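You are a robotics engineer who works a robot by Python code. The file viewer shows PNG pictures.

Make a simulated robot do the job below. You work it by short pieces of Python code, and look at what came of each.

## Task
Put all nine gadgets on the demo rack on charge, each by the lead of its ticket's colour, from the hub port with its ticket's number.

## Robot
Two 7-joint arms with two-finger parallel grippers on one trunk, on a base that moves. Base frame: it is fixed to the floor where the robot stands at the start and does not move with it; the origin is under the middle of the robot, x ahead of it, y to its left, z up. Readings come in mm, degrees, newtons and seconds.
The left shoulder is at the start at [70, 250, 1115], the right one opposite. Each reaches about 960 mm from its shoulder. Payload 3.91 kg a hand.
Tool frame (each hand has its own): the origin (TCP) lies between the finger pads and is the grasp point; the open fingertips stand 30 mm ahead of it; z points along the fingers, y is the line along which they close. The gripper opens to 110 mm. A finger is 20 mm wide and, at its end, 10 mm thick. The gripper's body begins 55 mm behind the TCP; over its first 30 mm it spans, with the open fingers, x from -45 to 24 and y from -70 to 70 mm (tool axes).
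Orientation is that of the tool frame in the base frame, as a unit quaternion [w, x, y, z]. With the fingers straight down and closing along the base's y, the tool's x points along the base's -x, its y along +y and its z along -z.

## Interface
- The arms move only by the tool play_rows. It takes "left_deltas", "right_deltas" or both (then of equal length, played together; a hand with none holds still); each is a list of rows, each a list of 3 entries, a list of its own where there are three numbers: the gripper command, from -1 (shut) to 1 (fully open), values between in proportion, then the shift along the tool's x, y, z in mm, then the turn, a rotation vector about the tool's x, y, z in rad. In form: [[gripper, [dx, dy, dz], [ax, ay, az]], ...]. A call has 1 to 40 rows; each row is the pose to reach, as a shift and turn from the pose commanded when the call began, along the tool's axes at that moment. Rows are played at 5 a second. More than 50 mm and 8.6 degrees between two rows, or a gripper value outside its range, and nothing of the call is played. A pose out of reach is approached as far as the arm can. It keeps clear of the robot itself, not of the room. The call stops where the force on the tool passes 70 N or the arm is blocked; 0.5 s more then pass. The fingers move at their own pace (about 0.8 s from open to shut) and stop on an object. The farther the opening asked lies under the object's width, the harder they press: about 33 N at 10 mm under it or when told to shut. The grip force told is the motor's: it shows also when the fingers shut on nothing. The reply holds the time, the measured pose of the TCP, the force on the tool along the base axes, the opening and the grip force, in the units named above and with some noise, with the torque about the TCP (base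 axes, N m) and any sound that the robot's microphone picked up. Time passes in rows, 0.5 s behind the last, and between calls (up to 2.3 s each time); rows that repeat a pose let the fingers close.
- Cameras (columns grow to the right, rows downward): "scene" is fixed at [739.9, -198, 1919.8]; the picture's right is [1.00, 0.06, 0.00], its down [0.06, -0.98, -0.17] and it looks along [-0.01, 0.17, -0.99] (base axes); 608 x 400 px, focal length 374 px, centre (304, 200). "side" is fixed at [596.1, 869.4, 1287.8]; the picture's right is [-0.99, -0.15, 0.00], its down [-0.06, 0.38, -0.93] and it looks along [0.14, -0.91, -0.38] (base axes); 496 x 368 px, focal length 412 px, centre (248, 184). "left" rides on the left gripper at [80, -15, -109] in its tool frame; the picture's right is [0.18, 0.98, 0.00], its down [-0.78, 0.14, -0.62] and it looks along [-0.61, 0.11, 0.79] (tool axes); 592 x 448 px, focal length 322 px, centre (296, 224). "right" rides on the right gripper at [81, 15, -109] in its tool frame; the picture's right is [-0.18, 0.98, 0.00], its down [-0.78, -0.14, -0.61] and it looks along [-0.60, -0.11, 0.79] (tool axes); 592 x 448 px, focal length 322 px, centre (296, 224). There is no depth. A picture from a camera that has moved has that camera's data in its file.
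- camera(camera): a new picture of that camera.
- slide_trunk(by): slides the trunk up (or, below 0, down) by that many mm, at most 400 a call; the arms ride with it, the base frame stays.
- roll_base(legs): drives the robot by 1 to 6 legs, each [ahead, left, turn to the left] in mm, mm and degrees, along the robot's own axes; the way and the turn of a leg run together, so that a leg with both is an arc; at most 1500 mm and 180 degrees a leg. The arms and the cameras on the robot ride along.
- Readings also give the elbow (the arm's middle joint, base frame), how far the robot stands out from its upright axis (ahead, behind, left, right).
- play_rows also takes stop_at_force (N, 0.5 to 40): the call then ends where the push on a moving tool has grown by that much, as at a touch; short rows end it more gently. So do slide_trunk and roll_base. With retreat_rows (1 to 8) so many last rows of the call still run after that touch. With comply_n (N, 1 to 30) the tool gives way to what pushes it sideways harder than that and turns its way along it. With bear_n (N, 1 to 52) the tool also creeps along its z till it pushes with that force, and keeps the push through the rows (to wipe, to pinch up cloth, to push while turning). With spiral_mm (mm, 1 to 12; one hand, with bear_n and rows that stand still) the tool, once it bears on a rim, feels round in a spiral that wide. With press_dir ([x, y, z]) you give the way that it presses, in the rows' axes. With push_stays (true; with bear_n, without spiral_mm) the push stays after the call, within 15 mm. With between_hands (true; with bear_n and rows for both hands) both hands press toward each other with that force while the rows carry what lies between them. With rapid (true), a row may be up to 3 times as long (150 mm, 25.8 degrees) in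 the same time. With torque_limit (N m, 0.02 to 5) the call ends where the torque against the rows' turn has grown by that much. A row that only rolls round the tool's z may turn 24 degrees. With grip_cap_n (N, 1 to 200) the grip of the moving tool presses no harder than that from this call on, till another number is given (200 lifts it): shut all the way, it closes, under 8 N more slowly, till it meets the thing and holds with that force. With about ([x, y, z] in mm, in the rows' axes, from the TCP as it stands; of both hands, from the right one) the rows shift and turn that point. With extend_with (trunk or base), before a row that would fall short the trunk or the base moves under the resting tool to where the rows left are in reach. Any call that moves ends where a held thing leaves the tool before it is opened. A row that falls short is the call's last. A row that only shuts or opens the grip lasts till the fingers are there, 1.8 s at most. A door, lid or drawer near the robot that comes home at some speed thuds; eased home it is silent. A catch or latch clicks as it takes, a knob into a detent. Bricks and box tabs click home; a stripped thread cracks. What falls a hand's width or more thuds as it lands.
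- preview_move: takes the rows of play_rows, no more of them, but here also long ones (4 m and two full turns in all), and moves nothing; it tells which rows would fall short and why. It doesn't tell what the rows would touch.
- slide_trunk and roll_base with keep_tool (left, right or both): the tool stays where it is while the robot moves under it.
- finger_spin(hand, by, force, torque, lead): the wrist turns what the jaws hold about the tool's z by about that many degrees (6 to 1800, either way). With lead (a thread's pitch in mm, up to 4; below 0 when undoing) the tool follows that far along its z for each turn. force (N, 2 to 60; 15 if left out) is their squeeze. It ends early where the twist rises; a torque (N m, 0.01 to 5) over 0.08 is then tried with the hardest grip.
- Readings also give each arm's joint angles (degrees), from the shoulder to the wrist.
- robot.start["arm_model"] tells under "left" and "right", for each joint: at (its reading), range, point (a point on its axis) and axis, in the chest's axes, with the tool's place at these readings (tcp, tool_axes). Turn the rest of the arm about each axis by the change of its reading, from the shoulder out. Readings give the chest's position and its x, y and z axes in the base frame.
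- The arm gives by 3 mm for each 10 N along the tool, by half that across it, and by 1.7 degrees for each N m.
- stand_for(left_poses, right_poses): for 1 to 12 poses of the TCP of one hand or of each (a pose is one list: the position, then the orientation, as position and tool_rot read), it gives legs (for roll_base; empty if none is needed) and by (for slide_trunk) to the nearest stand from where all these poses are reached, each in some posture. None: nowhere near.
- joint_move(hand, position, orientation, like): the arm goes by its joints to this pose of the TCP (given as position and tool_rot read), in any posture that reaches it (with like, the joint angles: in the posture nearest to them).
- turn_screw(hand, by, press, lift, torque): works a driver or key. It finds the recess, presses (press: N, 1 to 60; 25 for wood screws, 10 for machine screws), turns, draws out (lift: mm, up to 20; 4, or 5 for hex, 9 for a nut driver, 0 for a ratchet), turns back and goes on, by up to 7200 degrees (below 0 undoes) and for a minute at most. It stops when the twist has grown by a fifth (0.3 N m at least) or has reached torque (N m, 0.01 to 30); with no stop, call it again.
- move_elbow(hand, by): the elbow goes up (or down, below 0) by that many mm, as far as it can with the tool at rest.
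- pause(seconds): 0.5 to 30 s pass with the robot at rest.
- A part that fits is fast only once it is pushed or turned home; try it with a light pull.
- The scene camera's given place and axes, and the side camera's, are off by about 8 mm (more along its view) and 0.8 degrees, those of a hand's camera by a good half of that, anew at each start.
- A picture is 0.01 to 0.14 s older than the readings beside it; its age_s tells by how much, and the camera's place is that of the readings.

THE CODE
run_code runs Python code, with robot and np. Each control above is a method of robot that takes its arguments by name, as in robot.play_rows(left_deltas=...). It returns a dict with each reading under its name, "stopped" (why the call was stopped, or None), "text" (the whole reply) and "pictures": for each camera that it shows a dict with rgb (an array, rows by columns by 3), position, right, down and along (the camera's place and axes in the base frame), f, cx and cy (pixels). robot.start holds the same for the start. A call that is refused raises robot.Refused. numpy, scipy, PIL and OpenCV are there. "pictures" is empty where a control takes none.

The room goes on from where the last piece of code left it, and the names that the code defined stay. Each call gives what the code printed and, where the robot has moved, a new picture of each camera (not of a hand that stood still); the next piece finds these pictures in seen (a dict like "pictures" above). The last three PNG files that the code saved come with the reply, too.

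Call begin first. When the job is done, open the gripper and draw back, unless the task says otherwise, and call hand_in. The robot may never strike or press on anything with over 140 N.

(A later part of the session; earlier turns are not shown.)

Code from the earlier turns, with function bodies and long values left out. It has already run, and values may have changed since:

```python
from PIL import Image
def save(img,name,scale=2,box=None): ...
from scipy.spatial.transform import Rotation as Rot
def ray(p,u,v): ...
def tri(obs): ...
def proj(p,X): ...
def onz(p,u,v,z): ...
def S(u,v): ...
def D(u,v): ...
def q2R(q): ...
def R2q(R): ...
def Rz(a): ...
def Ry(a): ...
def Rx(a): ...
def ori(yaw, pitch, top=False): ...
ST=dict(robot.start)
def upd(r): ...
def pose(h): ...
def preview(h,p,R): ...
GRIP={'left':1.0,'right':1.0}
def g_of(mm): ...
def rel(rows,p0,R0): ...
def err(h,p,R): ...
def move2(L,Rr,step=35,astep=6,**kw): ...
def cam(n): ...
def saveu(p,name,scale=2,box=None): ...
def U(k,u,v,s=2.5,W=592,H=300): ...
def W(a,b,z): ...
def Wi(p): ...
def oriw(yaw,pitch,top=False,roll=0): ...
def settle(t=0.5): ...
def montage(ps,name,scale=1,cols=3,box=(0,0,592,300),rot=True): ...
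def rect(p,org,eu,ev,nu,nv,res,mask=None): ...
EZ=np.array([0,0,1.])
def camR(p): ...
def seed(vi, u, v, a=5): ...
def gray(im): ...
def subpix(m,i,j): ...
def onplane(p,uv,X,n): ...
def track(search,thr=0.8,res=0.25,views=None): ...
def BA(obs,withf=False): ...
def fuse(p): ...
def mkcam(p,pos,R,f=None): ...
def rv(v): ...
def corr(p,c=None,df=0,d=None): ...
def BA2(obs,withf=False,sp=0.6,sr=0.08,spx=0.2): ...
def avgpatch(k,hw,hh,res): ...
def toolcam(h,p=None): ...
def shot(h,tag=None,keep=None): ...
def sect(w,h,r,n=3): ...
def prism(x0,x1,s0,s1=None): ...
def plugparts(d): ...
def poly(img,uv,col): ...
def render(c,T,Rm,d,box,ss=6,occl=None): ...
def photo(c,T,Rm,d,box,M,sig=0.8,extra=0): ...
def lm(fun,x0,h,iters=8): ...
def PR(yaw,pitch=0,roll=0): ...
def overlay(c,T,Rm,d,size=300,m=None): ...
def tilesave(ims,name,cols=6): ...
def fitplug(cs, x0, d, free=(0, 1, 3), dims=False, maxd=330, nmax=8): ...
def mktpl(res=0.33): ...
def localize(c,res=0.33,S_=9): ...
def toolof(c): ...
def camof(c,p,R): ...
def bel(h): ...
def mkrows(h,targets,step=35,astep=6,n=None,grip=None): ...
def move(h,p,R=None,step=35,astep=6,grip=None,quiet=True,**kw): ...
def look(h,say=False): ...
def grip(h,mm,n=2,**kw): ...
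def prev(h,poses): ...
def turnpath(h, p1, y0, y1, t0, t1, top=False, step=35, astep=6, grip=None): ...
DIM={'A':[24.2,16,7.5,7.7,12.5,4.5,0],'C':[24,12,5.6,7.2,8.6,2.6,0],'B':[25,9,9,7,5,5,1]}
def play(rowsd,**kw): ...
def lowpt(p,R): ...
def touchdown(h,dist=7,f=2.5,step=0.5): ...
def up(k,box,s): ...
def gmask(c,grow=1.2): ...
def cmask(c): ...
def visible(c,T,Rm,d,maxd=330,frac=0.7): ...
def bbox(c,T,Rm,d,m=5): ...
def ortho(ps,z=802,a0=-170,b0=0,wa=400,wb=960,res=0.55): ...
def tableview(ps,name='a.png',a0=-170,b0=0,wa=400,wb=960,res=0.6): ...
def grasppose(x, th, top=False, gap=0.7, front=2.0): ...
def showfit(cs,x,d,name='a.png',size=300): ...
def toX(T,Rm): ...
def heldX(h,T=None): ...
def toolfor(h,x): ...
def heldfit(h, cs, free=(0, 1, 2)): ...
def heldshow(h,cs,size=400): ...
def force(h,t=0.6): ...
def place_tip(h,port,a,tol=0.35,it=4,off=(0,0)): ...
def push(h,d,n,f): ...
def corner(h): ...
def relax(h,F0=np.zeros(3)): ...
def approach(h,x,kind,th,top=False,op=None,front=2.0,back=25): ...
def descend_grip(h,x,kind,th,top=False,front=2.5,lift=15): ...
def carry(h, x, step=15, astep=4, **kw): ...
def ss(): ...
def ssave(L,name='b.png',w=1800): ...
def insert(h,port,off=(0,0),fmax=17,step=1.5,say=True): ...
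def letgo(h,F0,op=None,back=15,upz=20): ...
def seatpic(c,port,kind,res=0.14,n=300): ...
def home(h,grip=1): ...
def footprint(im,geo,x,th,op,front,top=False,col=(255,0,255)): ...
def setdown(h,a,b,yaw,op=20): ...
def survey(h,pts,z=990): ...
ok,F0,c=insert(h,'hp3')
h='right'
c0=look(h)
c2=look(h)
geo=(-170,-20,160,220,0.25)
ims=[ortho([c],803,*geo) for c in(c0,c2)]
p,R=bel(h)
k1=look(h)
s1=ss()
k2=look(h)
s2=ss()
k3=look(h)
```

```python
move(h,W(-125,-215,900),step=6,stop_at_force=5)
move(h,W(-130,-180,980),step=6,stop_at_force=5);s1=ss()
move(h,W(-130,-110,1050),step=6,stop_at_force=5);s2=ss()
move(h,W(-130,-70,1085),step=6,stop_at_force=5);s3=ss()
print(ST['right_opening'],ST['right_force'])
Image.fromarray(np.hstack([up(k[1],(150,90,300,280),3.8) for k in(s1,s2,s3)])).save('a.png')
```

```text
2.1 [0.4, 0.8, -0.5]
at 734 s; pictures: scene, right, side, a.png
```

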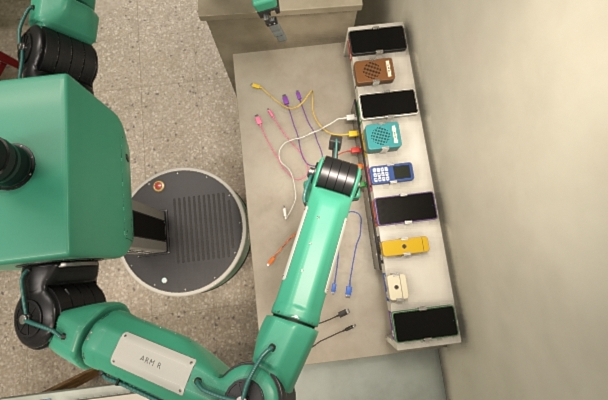

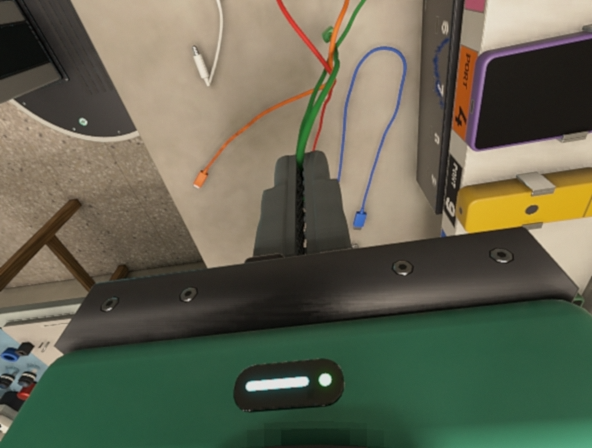

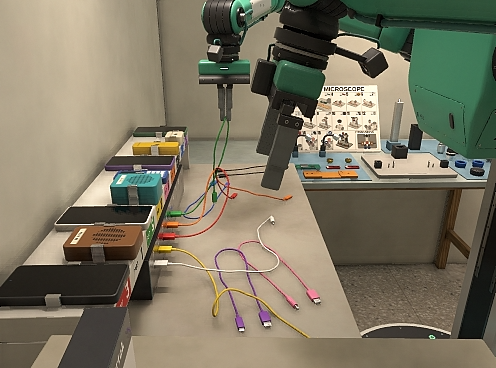

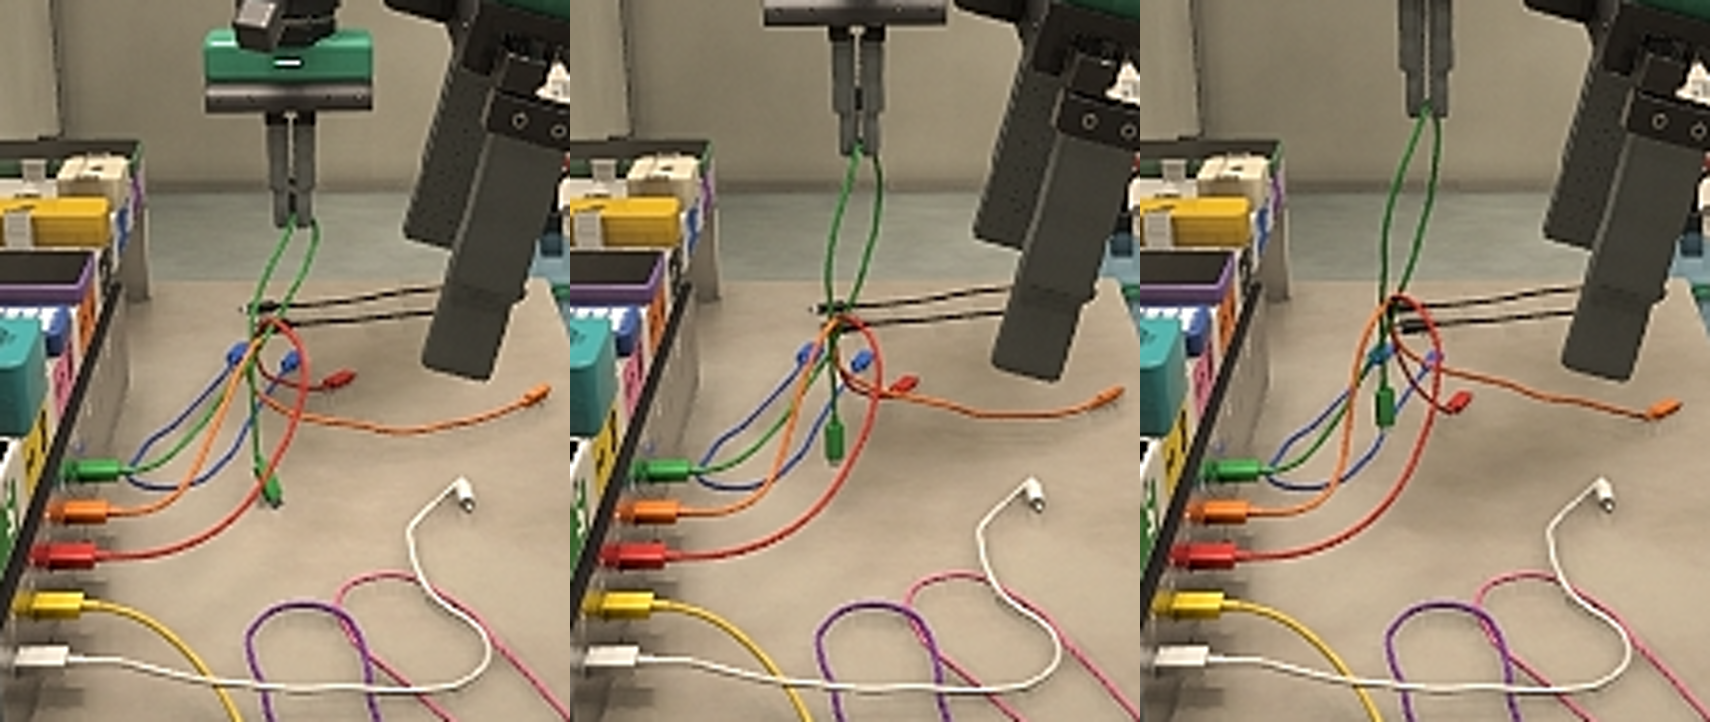

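```python
move(h,W(-115,-20,1095),step=5,stop_at_force=5);s1=ss()
move(h,W(-105,25,1100),step=5,stop_at_force=5);settle(1);s2=ss();k=look(h)
move('left',W(-300,250,1020),oriw(-50,40));kl=look('left')
Image.fromarray(np.hstack([up(k[1],(150,90,300,280),3.8) for k in(s1,s2)])).save('a.png');saveu(kl,'b.png',2.5,(100,0,500,280))
```

```text
at 745 s; pictures: scene, right, left, side, a.png, b.png
```

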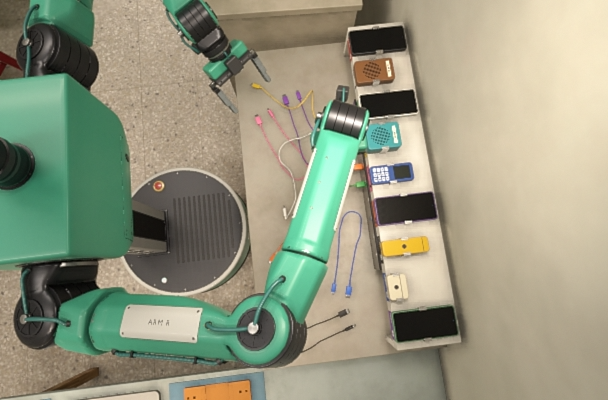

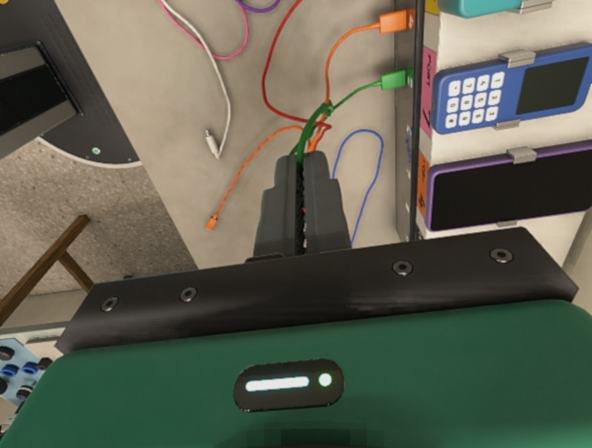

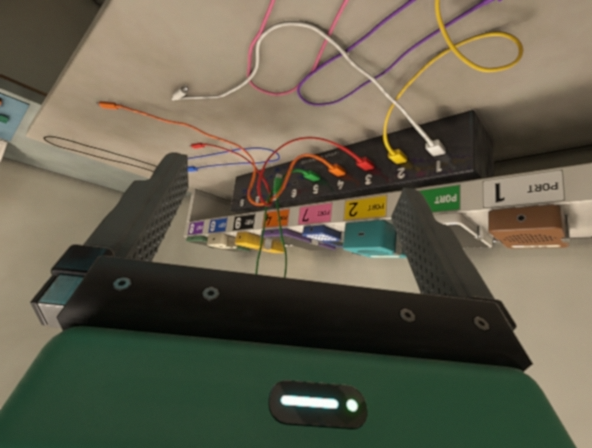

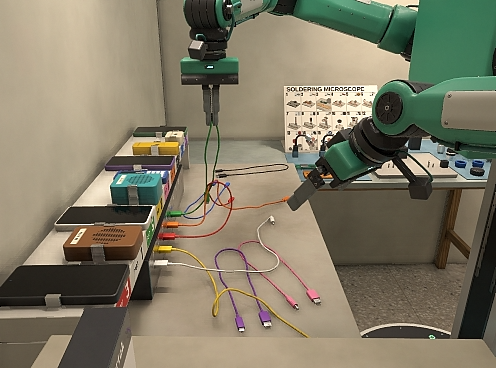

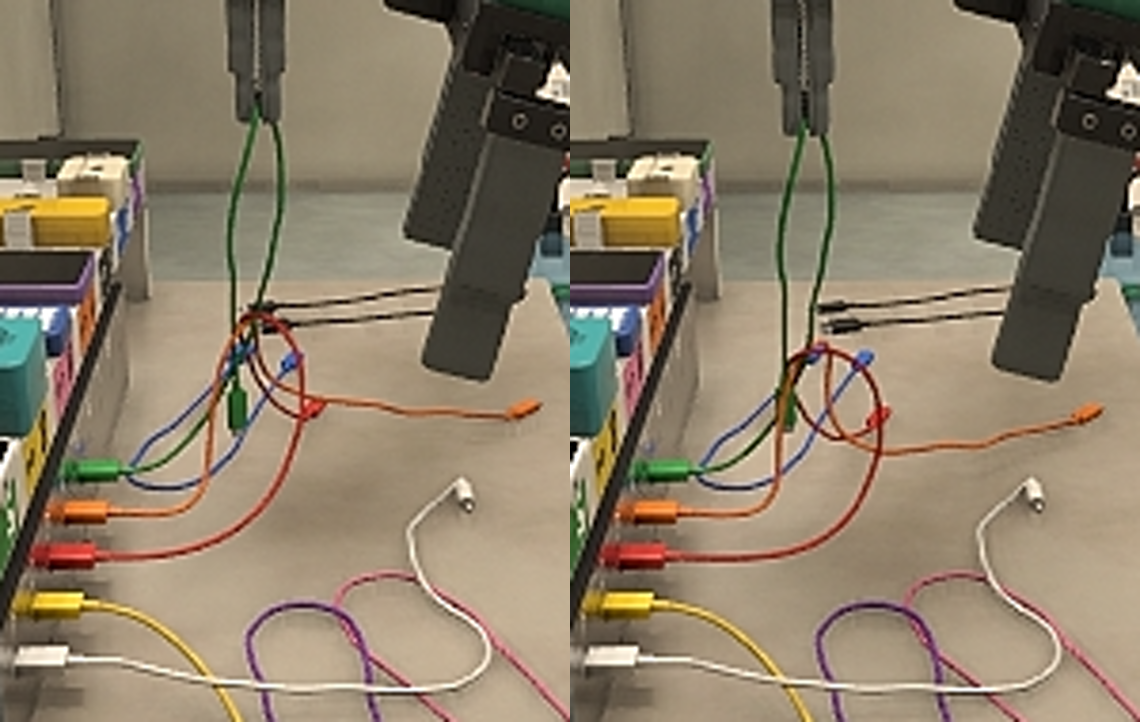

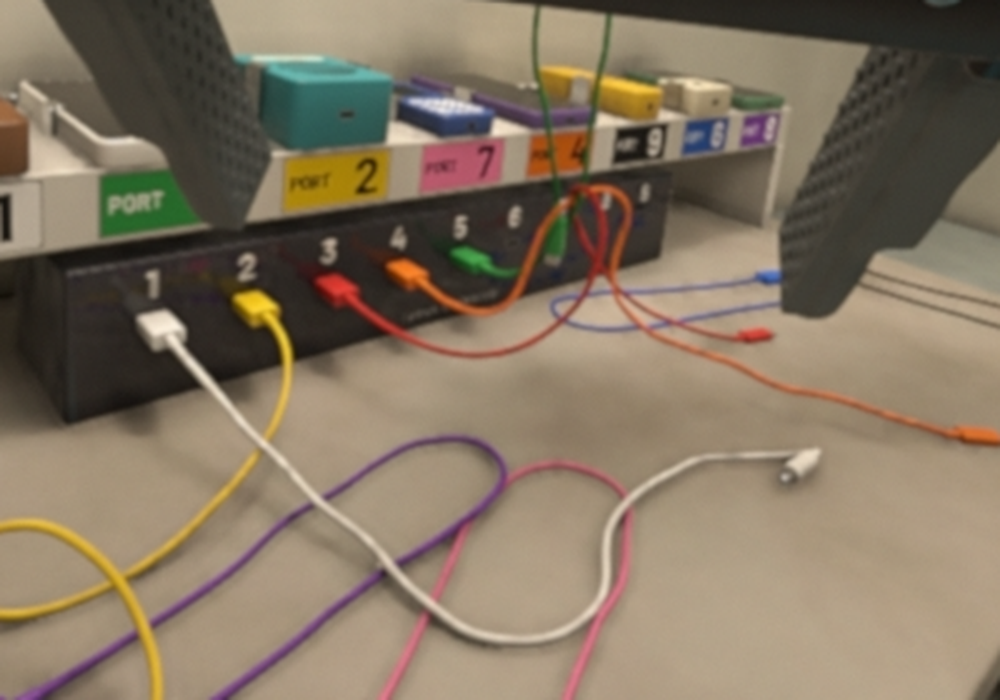

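```python
move('left',W(-190,120,960),oriw(-35,48));kl1=look('left')
move('left',W(-190,20,960),oriw(0,48));kl2=look('left')
def zoomat(c,X,m=70,size=850):
    u,v=proj(c,X);u,v=int(u),int(v)
    return np.array(Image.fromarray(c['rgb'].astype(np.uint8)).crop((u-m,v-m,u+m,v+m)).resize((size,size),Image.BICUBIC))[::-1,::-1]
Image.fromarray(np.hstack([zoomat(c,W(-110,5,870),95) for c in(kl1,kl2)])).save('a.png')
```

```text
at 749 s; pictures: scene, left, side, a.png
```

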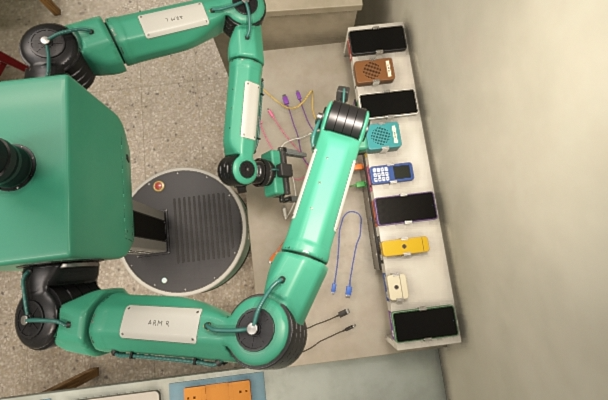

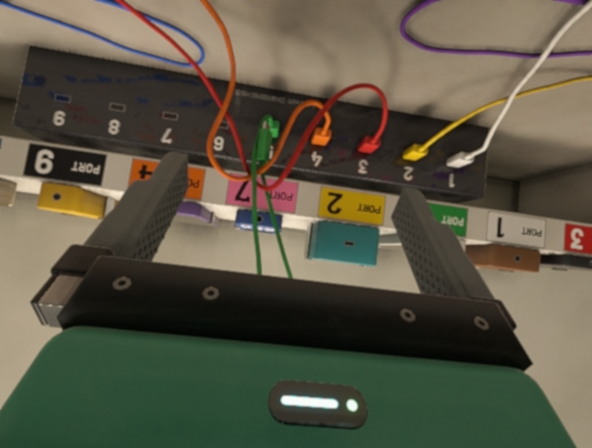

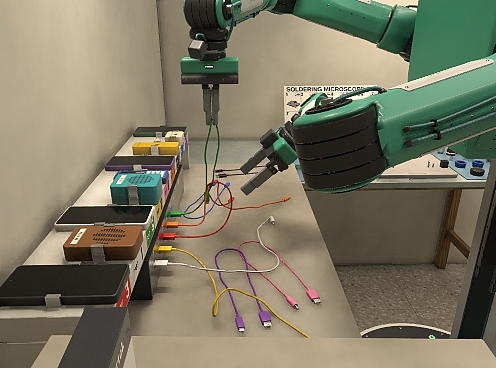

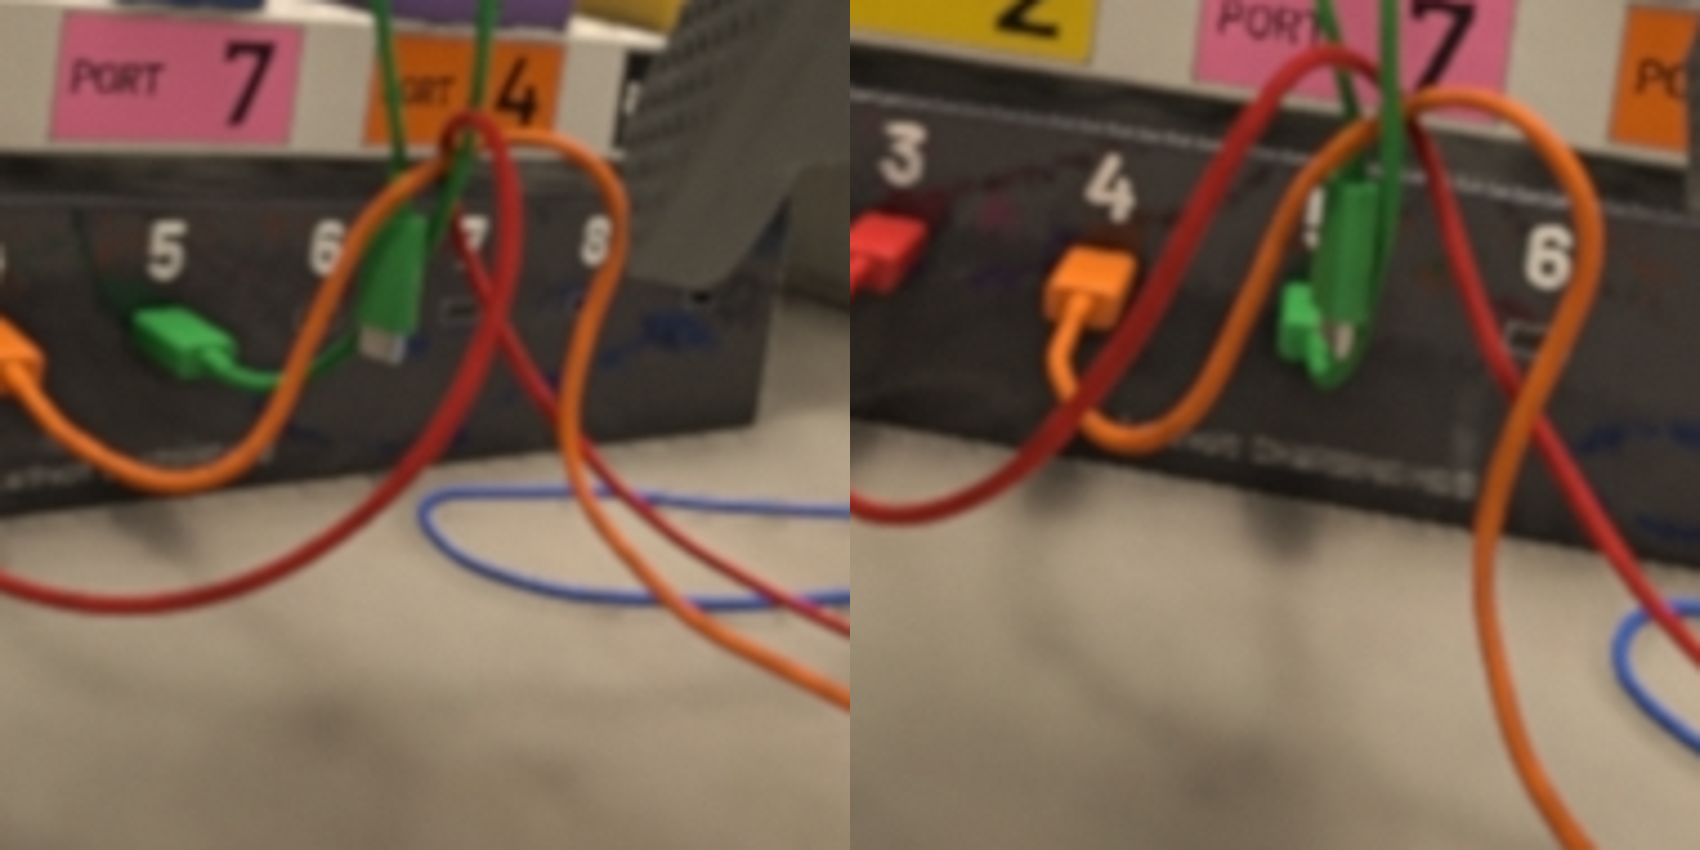

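```python
move('left',W(-240,130,980),oriw(-20,48))
def tipmove(h,tip,R,step=5,astep=3,**kw):
    p0,R0=bel(h);t0=p0+R0@np.array([0,0,27.]);v=Rot.from_matrix(R0.T@R).as_rotvec();tip=np.array(tip,float)
    k=int(np.ceil(max(np.linalg.norm(tip-t0)/step,np.degrees(np.linalg.norm(v))/astep,1)));rows=[]
    for i in range(1,k+1):
        Ri=R0@Rot.from_rotvec(v*i/k).as_matrix();rows.append((GRIP[h],t0+(tip-t0)*i/k-Ri@np.array([0,0,27.]),Ri))
    return play({h:rows},**kw)
tipmove(h,W(-100,35,1088),oriw(-90,-60),stop_at_force=5);settle(1);s1=ss();kl1=look('left')
tipmove(h,W(-100,45,1102),oriw(-90,-70),step=3,stop_at_force=4);settle(1);s2=ss();kl2=look('left')
print(ST['right_force'],ST['right_opening'])
Image.fromarray(np.hstack([zoomat(c,W(-110,15,900),95,570) for c in(kl1,kl2)]+[up(s2[1],(140,100,290,250),3.8)])).save('a.png')
```

```text
[-0.1, 0.0, -0.6] 2.0
at 761 s; pictures: scene, right, left, side, a.png
```

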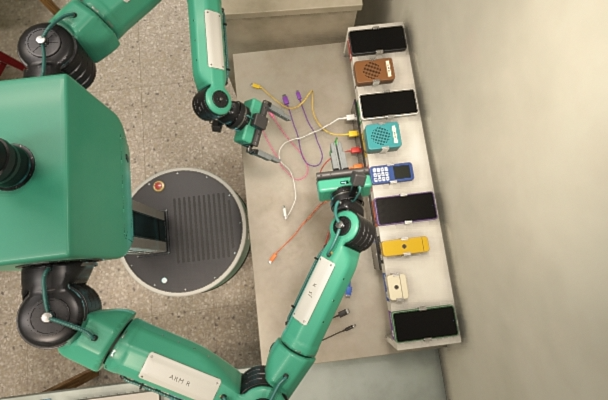

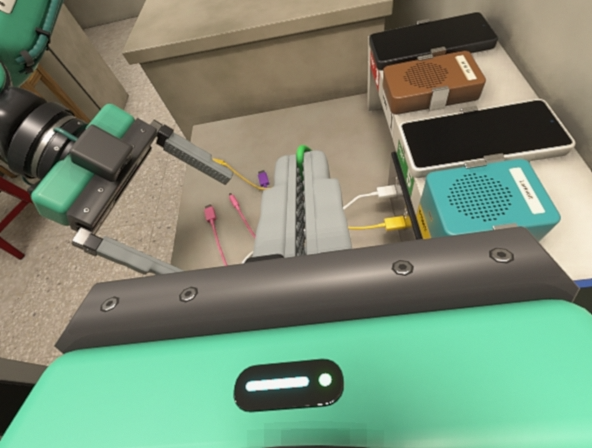

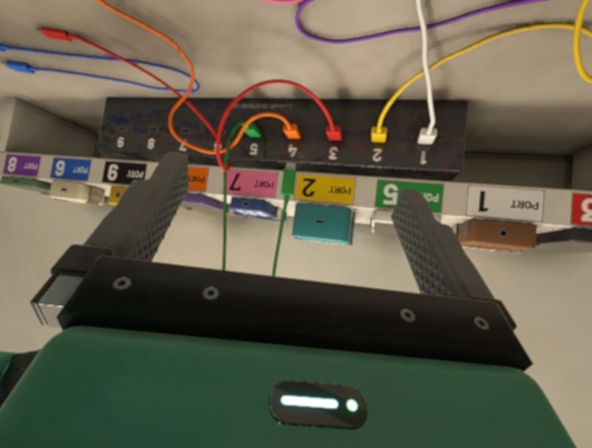

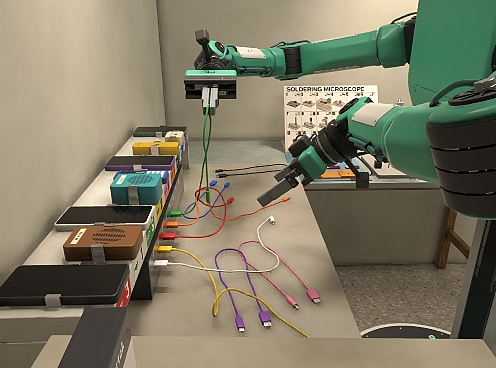

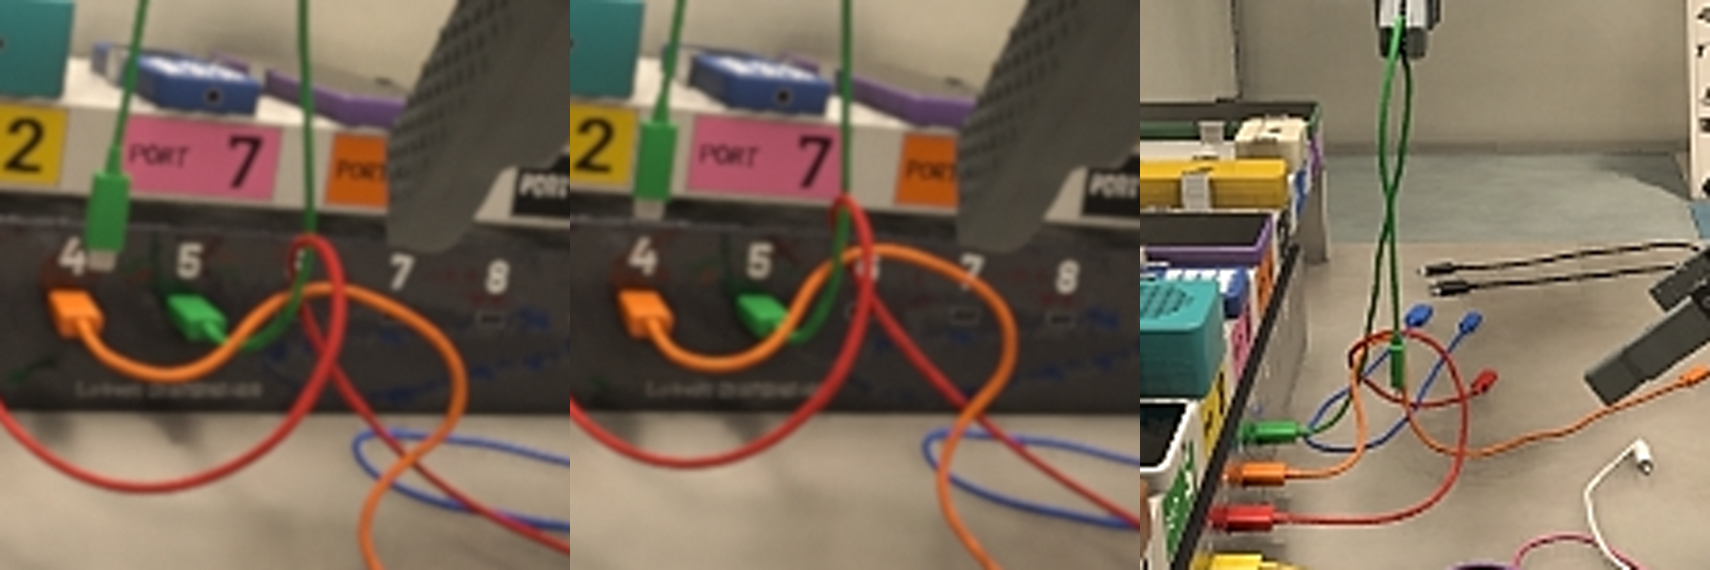

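```python
home('left')
tipmove(h,W(-170,45,1062),oriw(-75,-70),step=5,stop_at_force=5)
tipmove(h,W(-240,35,1005),oriw(-55,-70),step=5,stop_at_force=5);settle(1);s1=ss()
tipmove(h,W(-252,30,975),oriw(-55,-60),step=4,stop_at_force=5);s2=ss()
tipmove(h,W(-235,0,930),oriw(-55,-45),step=5,stop_at_force=5);s3=ss()
Image.fromarray(np.hstack([up(k[1],(150,100,330,290),3.2) for k in(s1,s2,s3)])).save('a.png')
```

```text
at 779 s; pictures: scene, right, left, side, a.png
```

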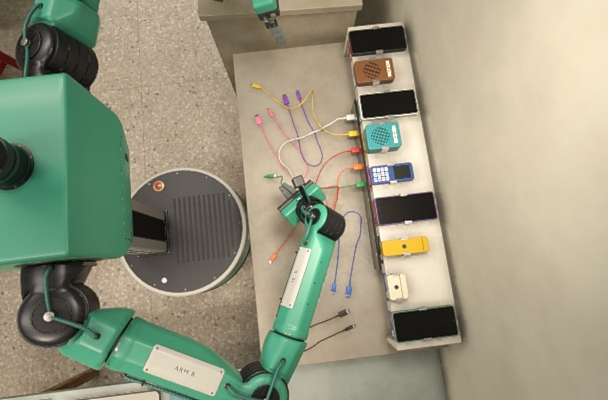

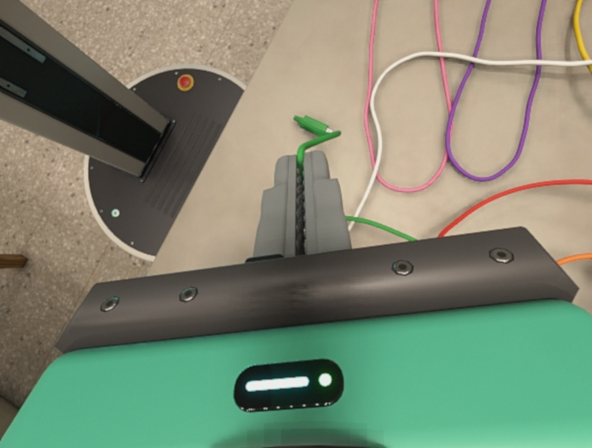

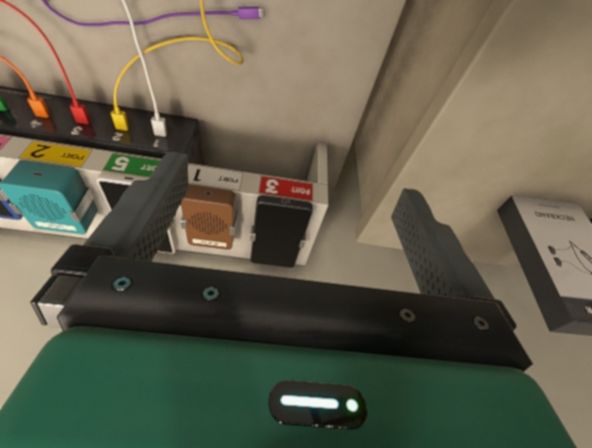

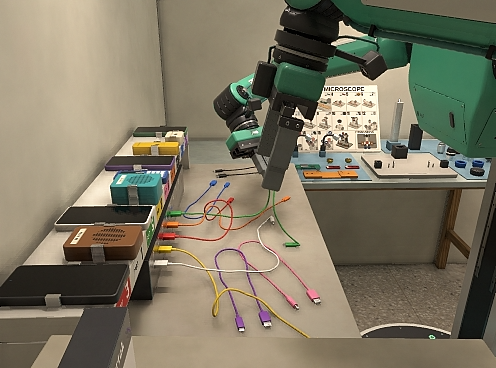

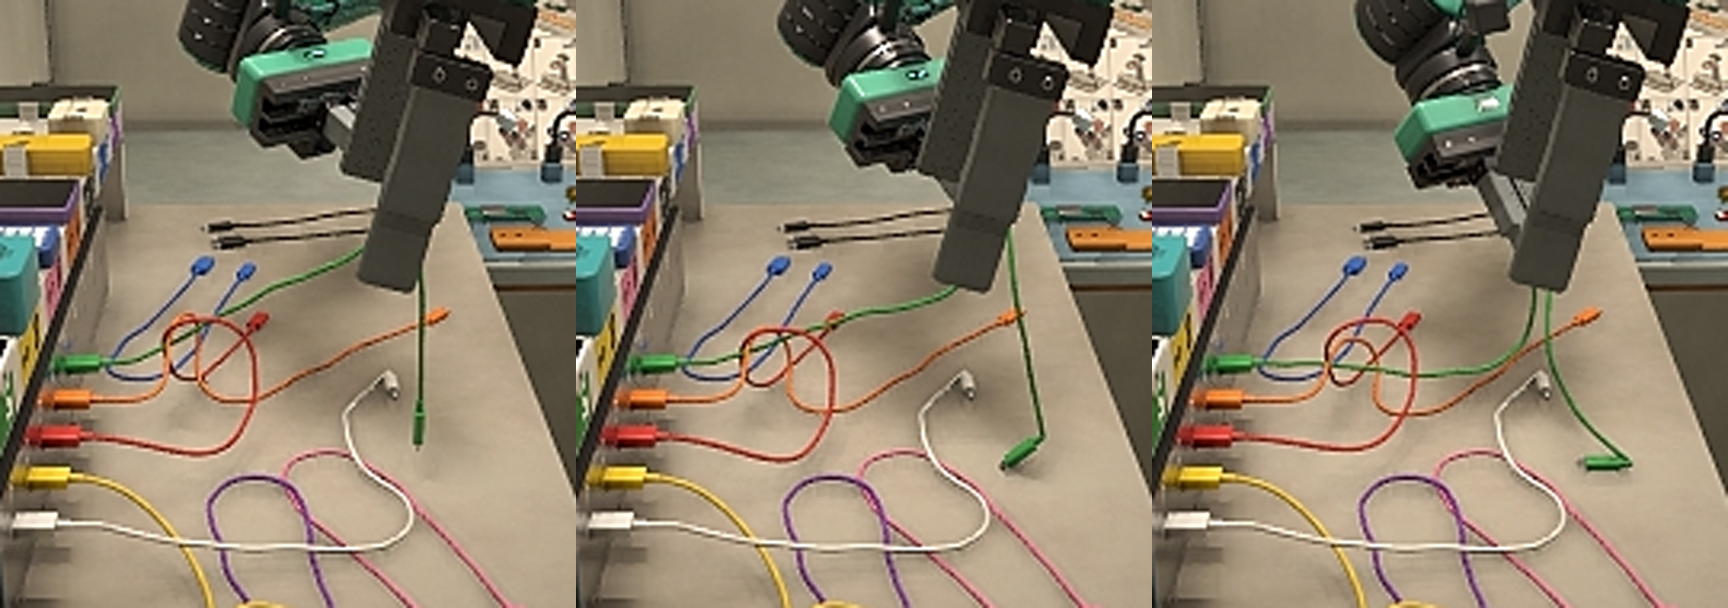

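```python
tipmove(h,W(-205,-45,880),oriw(-55,-25),step=6,stop_at_force=5)
tipmove(h,W(-195,-80,822),oriw(-55,0),step=6,stop_at_force=5)
print(grip(h,25));settle(1);p,R=bel(h);move(h,p+EZ*130,step=15)
cs=survey(h,[(-160,0),(-290,0),(-200,-180)]);home(h)
tableview(cs,'a.png',-185,-60,370,560,0.45)
```

```text
(25.4, 0.0)
picture: b = 220 - 0.45*col, a = 0 - 0.45*row
at 799 s; pictures: scene, right, side, a.png
```

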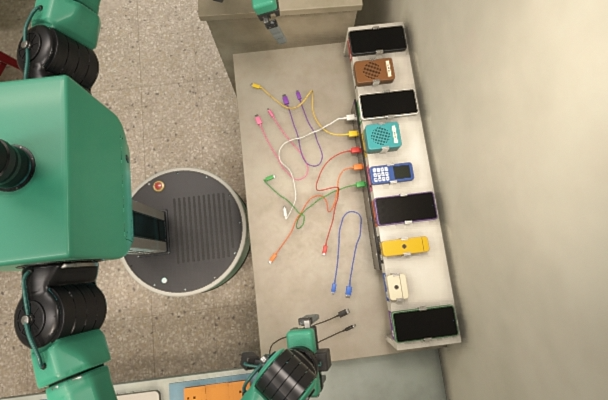

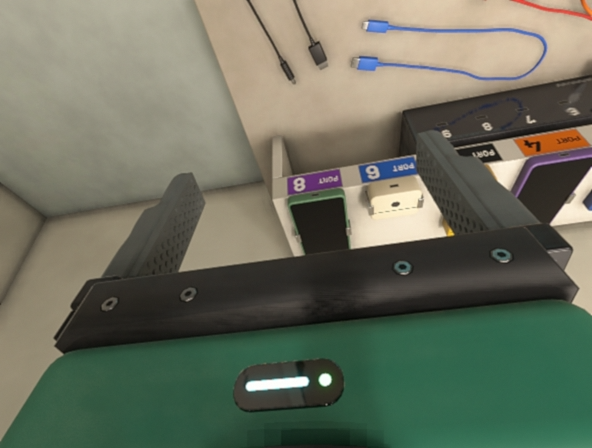

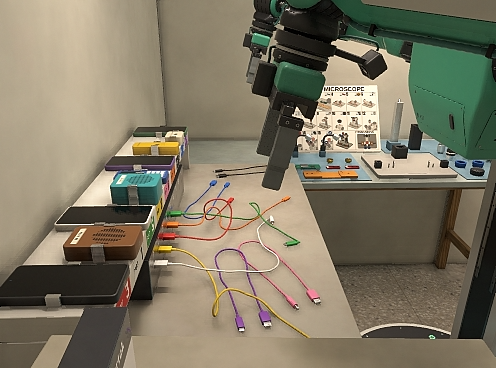

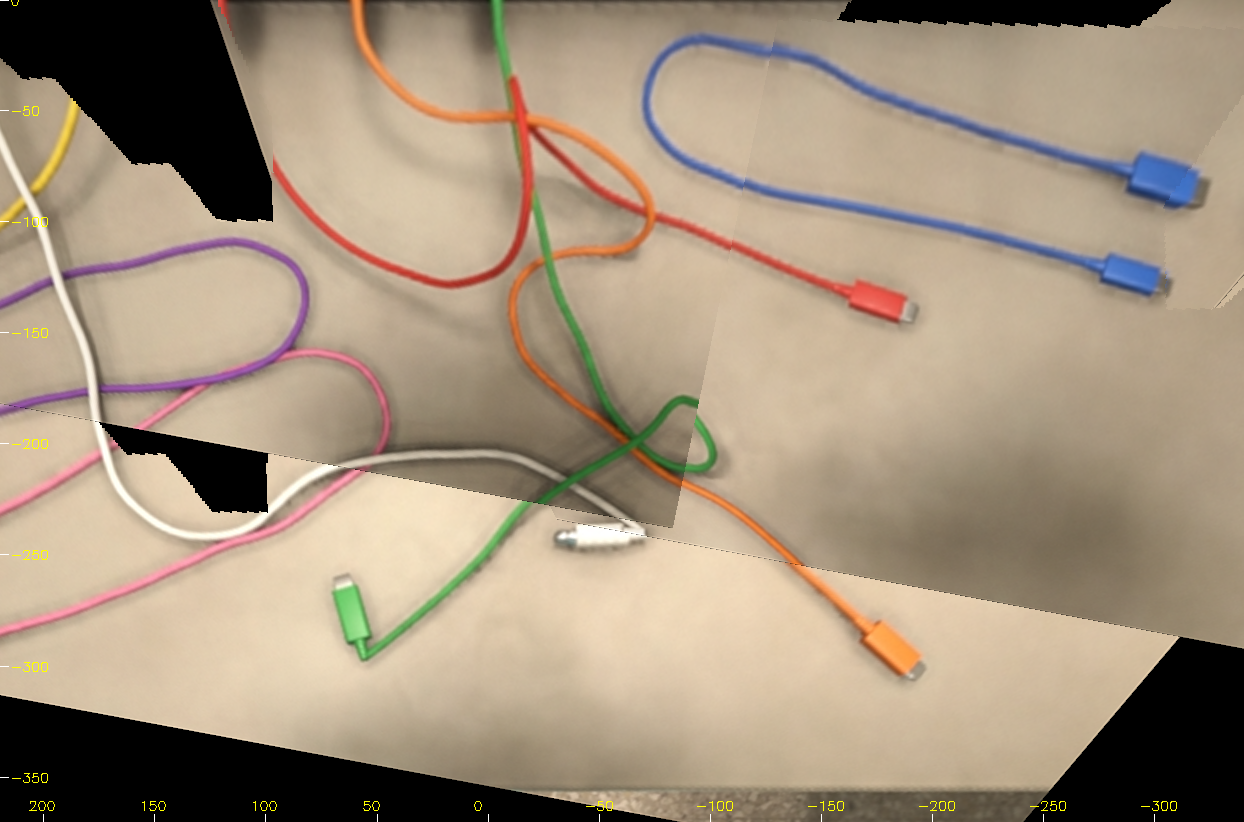

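```python
def goyaw(h,p,yaw,th=0,y0=0,t0=0,top=False,grip=None): return play({h:turnpath(h,p,y0,yaw,t0,th,top=top,grip=grip,astep=7)})
def measure(h,guess,kind,cs=(),y0=0,th=5,z=945,free=(0,1,3)):
    # hover behind the plug, camera over it; two views
    x=np.array(guess,float);fw=PR(x[3])[:,0];P_=W(x[0],x[1],z)
    goyaw(h,P_-fw*30+EZ*30,x[3],th,y0,0,grip=g_of(70));c1=look(h)
    x,d,cs2,rms=fitplug([c1]+list(cs),x,DIM[kind],free,nmax=3);fw=PR(x[3])[:,0]
    move(h,W(x[0],x[1],z-25)-fw*10,oriw(x[3],th));c2=look(h)
    x,d,cs2,rms=fitplug([c1,c2]+list(cs),x,DIM[kind],free,nmax=4);print('plug',x,'rms %.1f'%rms,len(cs2))
    return x,[overlay(c,W(*x[:3]),PR(*x[3:]),d,300,45) for c in cs2]
move(h,W(-230,-220,1020),oriw(0,0))
x,tl=measure(h,(-301,-189,803,-136,0,0),'C',cs)
ks0=approach(h,x,'C',10)
ks=descend_grip(h,x,'C',10)
carry(h,(-315,-250,825,-120,0,0),step=5,stop_at_force=5);s1=ss()
carry(h,(-318,-300,825,-110,0,0),step=5,stop_at_force=5);s2=ss()
tilesave(tl[:3]+heldshow(h,ks,300),'a.png')
Image.fromarray(np.hstack([up(k[1],(150,150,330,290),4.5) for k in(s1,s2)])).save('b.png')
```

```text
plug [-299.2  -190.36  803.   -131.8     0.      0.  ] rms 3.9 2
refit [-298.66 -189.91  803.19 -131.62   -0.04    1.43] 4.8 2 [80.5, 41.4, -108.5, 117.7, -103.2, 80.5, 31.3]
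touch: lowest corner z 799.12 F [0.3, 1.1, 1.8]
before closing [-299.14 -190.92  803.   -131.27    0.      0.  ] df 0.37 u [0.27 0.05] in tool [-12.47   0.74  31.91] rms 4.8
grip (10.6, 32.9)
at 827 s; pictures: scene, right, side, a.png, b.png
```

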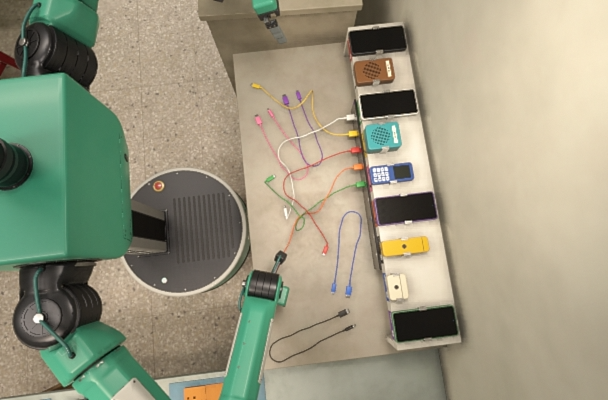

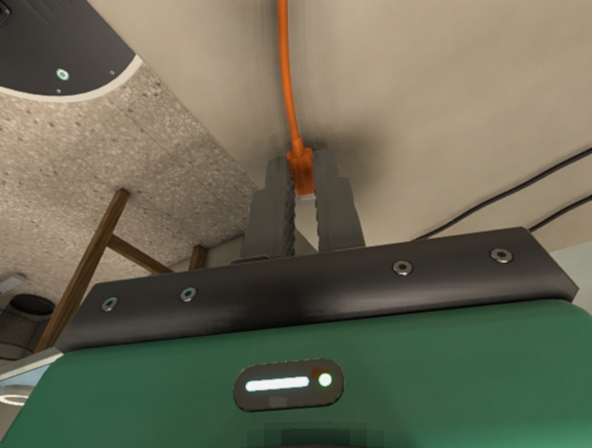

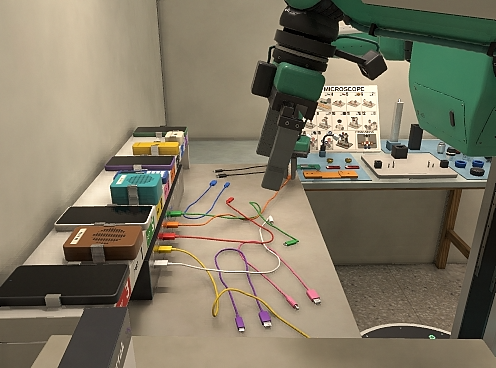

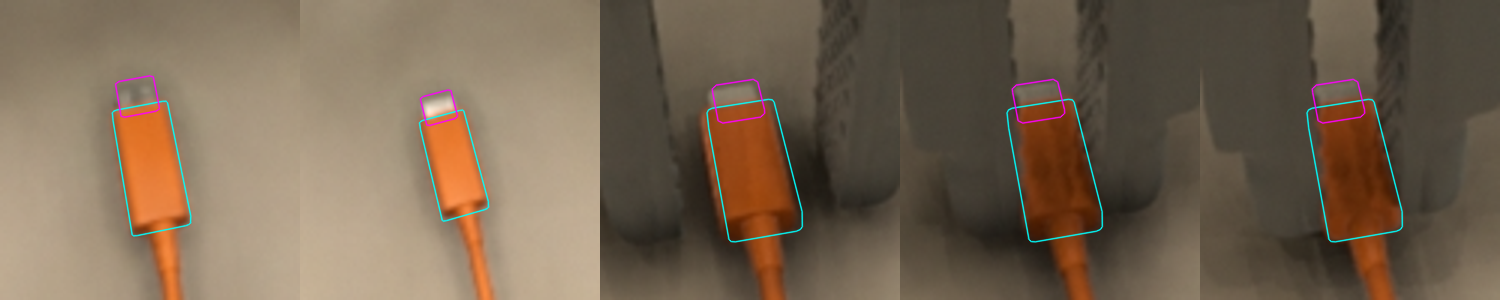

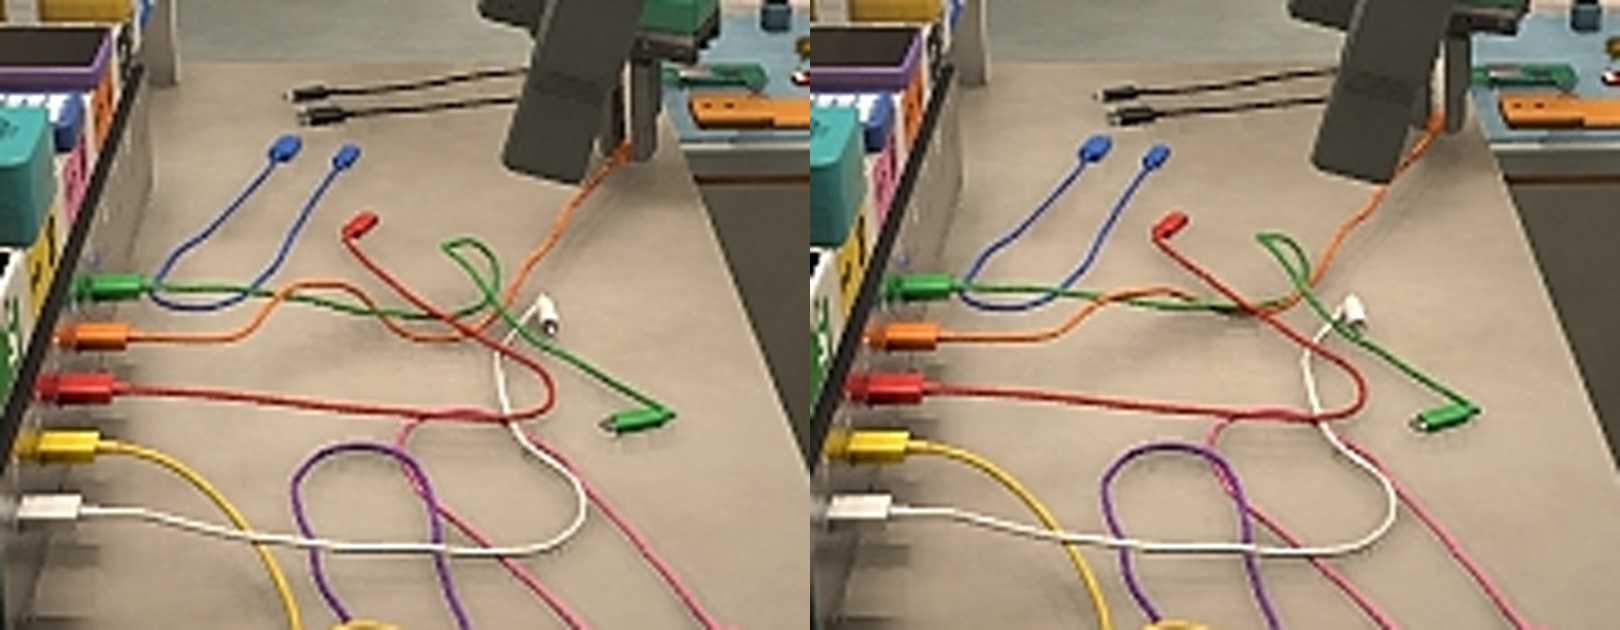

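```python
kk=setdown(h,-312,-280,-115)
goyaw(h,W(-230,-330,1100),0,10,-115,10,grip=1);move(h,W(-260,-480,1150),oriw(0,15))
h='left'
print(prev(h,[(W(-200,100,1020),oriw(90,5)),(W(-170,-50,1000),oriw(180,5)),(W(-137,-170,960),oriw(255,5)),grasppose((-137,-185,803,255),10)]))
move(h,W(-200,100,1030),oriw(0,0));goyaw(h,W(-170,-100,1000),200,0,0,0)
x,tl=measure(h,(-138,-187,803,253,0,0),'C',y0=200)
print(ST['left_joint angles']);tilesave(tl,'a.png')
```

```text
touch: lowest corner z 799.83 F [0.3, -0.1, -0.2]
left hand would fall short: row 3, 4 (row 3: joint 7 at its end (1 is at the shoulder); short by 16.0 mm and 35.0 degrees; another posture of the arm reaches the last pose; with extend_with the robot looks for a place from which the rows are in reach)
plug [-140.6  -187.22  803.    243.28    0.      0.  ] rms 4.0 2
[89.0, -9.5, -107.7, 63.2, -79.2, 70.4, 134.1]
at 859 s; pictures: scene, right, left, side, a.png
```

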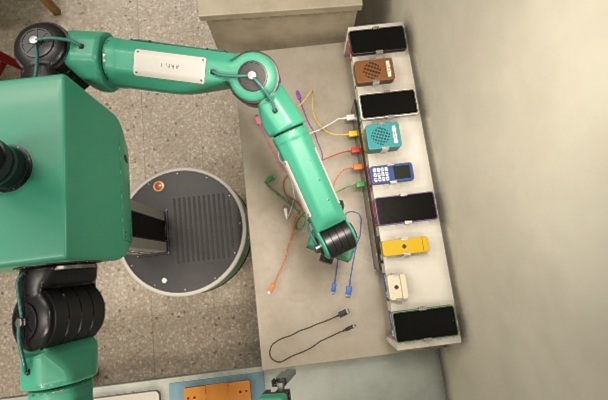

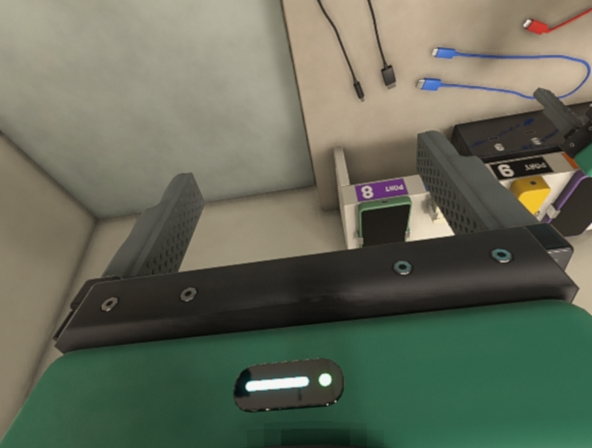

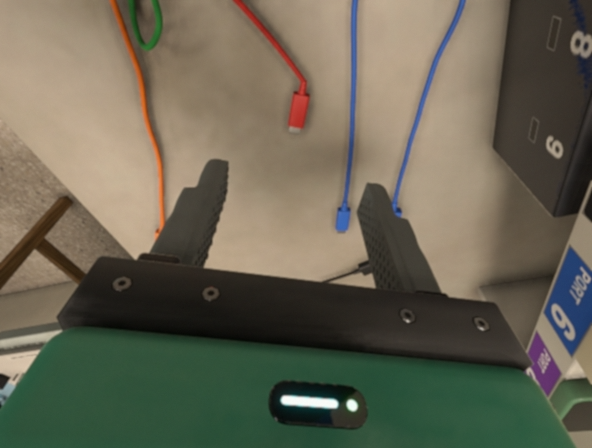

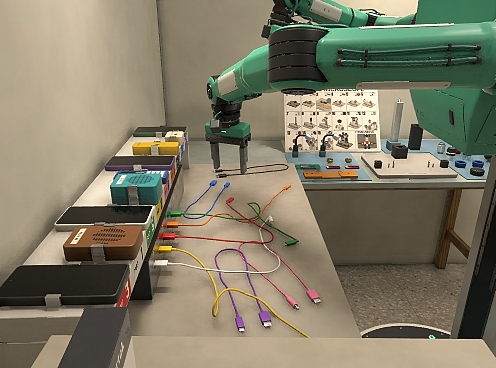

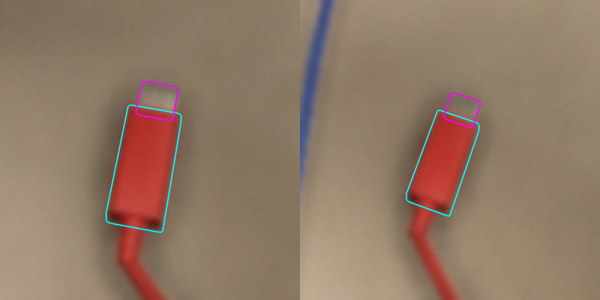

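```python
ks0=approach(h,x,'C',15)
ks=descend_grip(h,x,'C',15)
carry(h,(-170,-120,940,215,0,0),y0=243,step=12,astep=5)
carry(h,(-210,60,1040,130,0,0),y0=215,step=12,astep=5);s1=ss()
carry(h,(-150,280,1020,45,0,0),step=12,astep=5);s2=ss()
carry(h,(-70,380,960,0,0,0),step=10,astep=4,stop_at_force=6)
carry(h,(-30,392.7,943,0,0,0),step=8,stop_at_force=6);k=look(h,1)
tilesave(heldshow(h,ks+[k],400),'a.png')
Image.fromarray(np.hstack([up(k[1],(100,100,380,340),3) for k in(s1,s2)])).save('b.png')
```

```text
refit [-139.97 -185.36  806.09  243.66   -1.66   -0.54] 5.1 2 [80.4, -5.9, -106.2, 60.6, -78.5, 62.6, 125.9]
STOPPED: stopped in row 11 (left hand): the force on the tool changed by as much as was asked; the commanded pose now lies on the row's line, as far along as the tool got
touch: lowest corner z 799.67 F [-0.2, -1.2, 0.3]
before closing [-140.57 -187.89  803.    243.2     0.      0.  ] df 0.58 u [0.38 0.1 ] in tool [-11.63   0.23  33.66] rms 5.4
grip (10.7, 33.0)
look left n 4 0.03385829928485862 innov [-1.13 -0.68  0.19] [ 0.22 -0.04  0.1 ] K 1.00
at 895 s; pictures: scene, left, side, a.png, b.png
```

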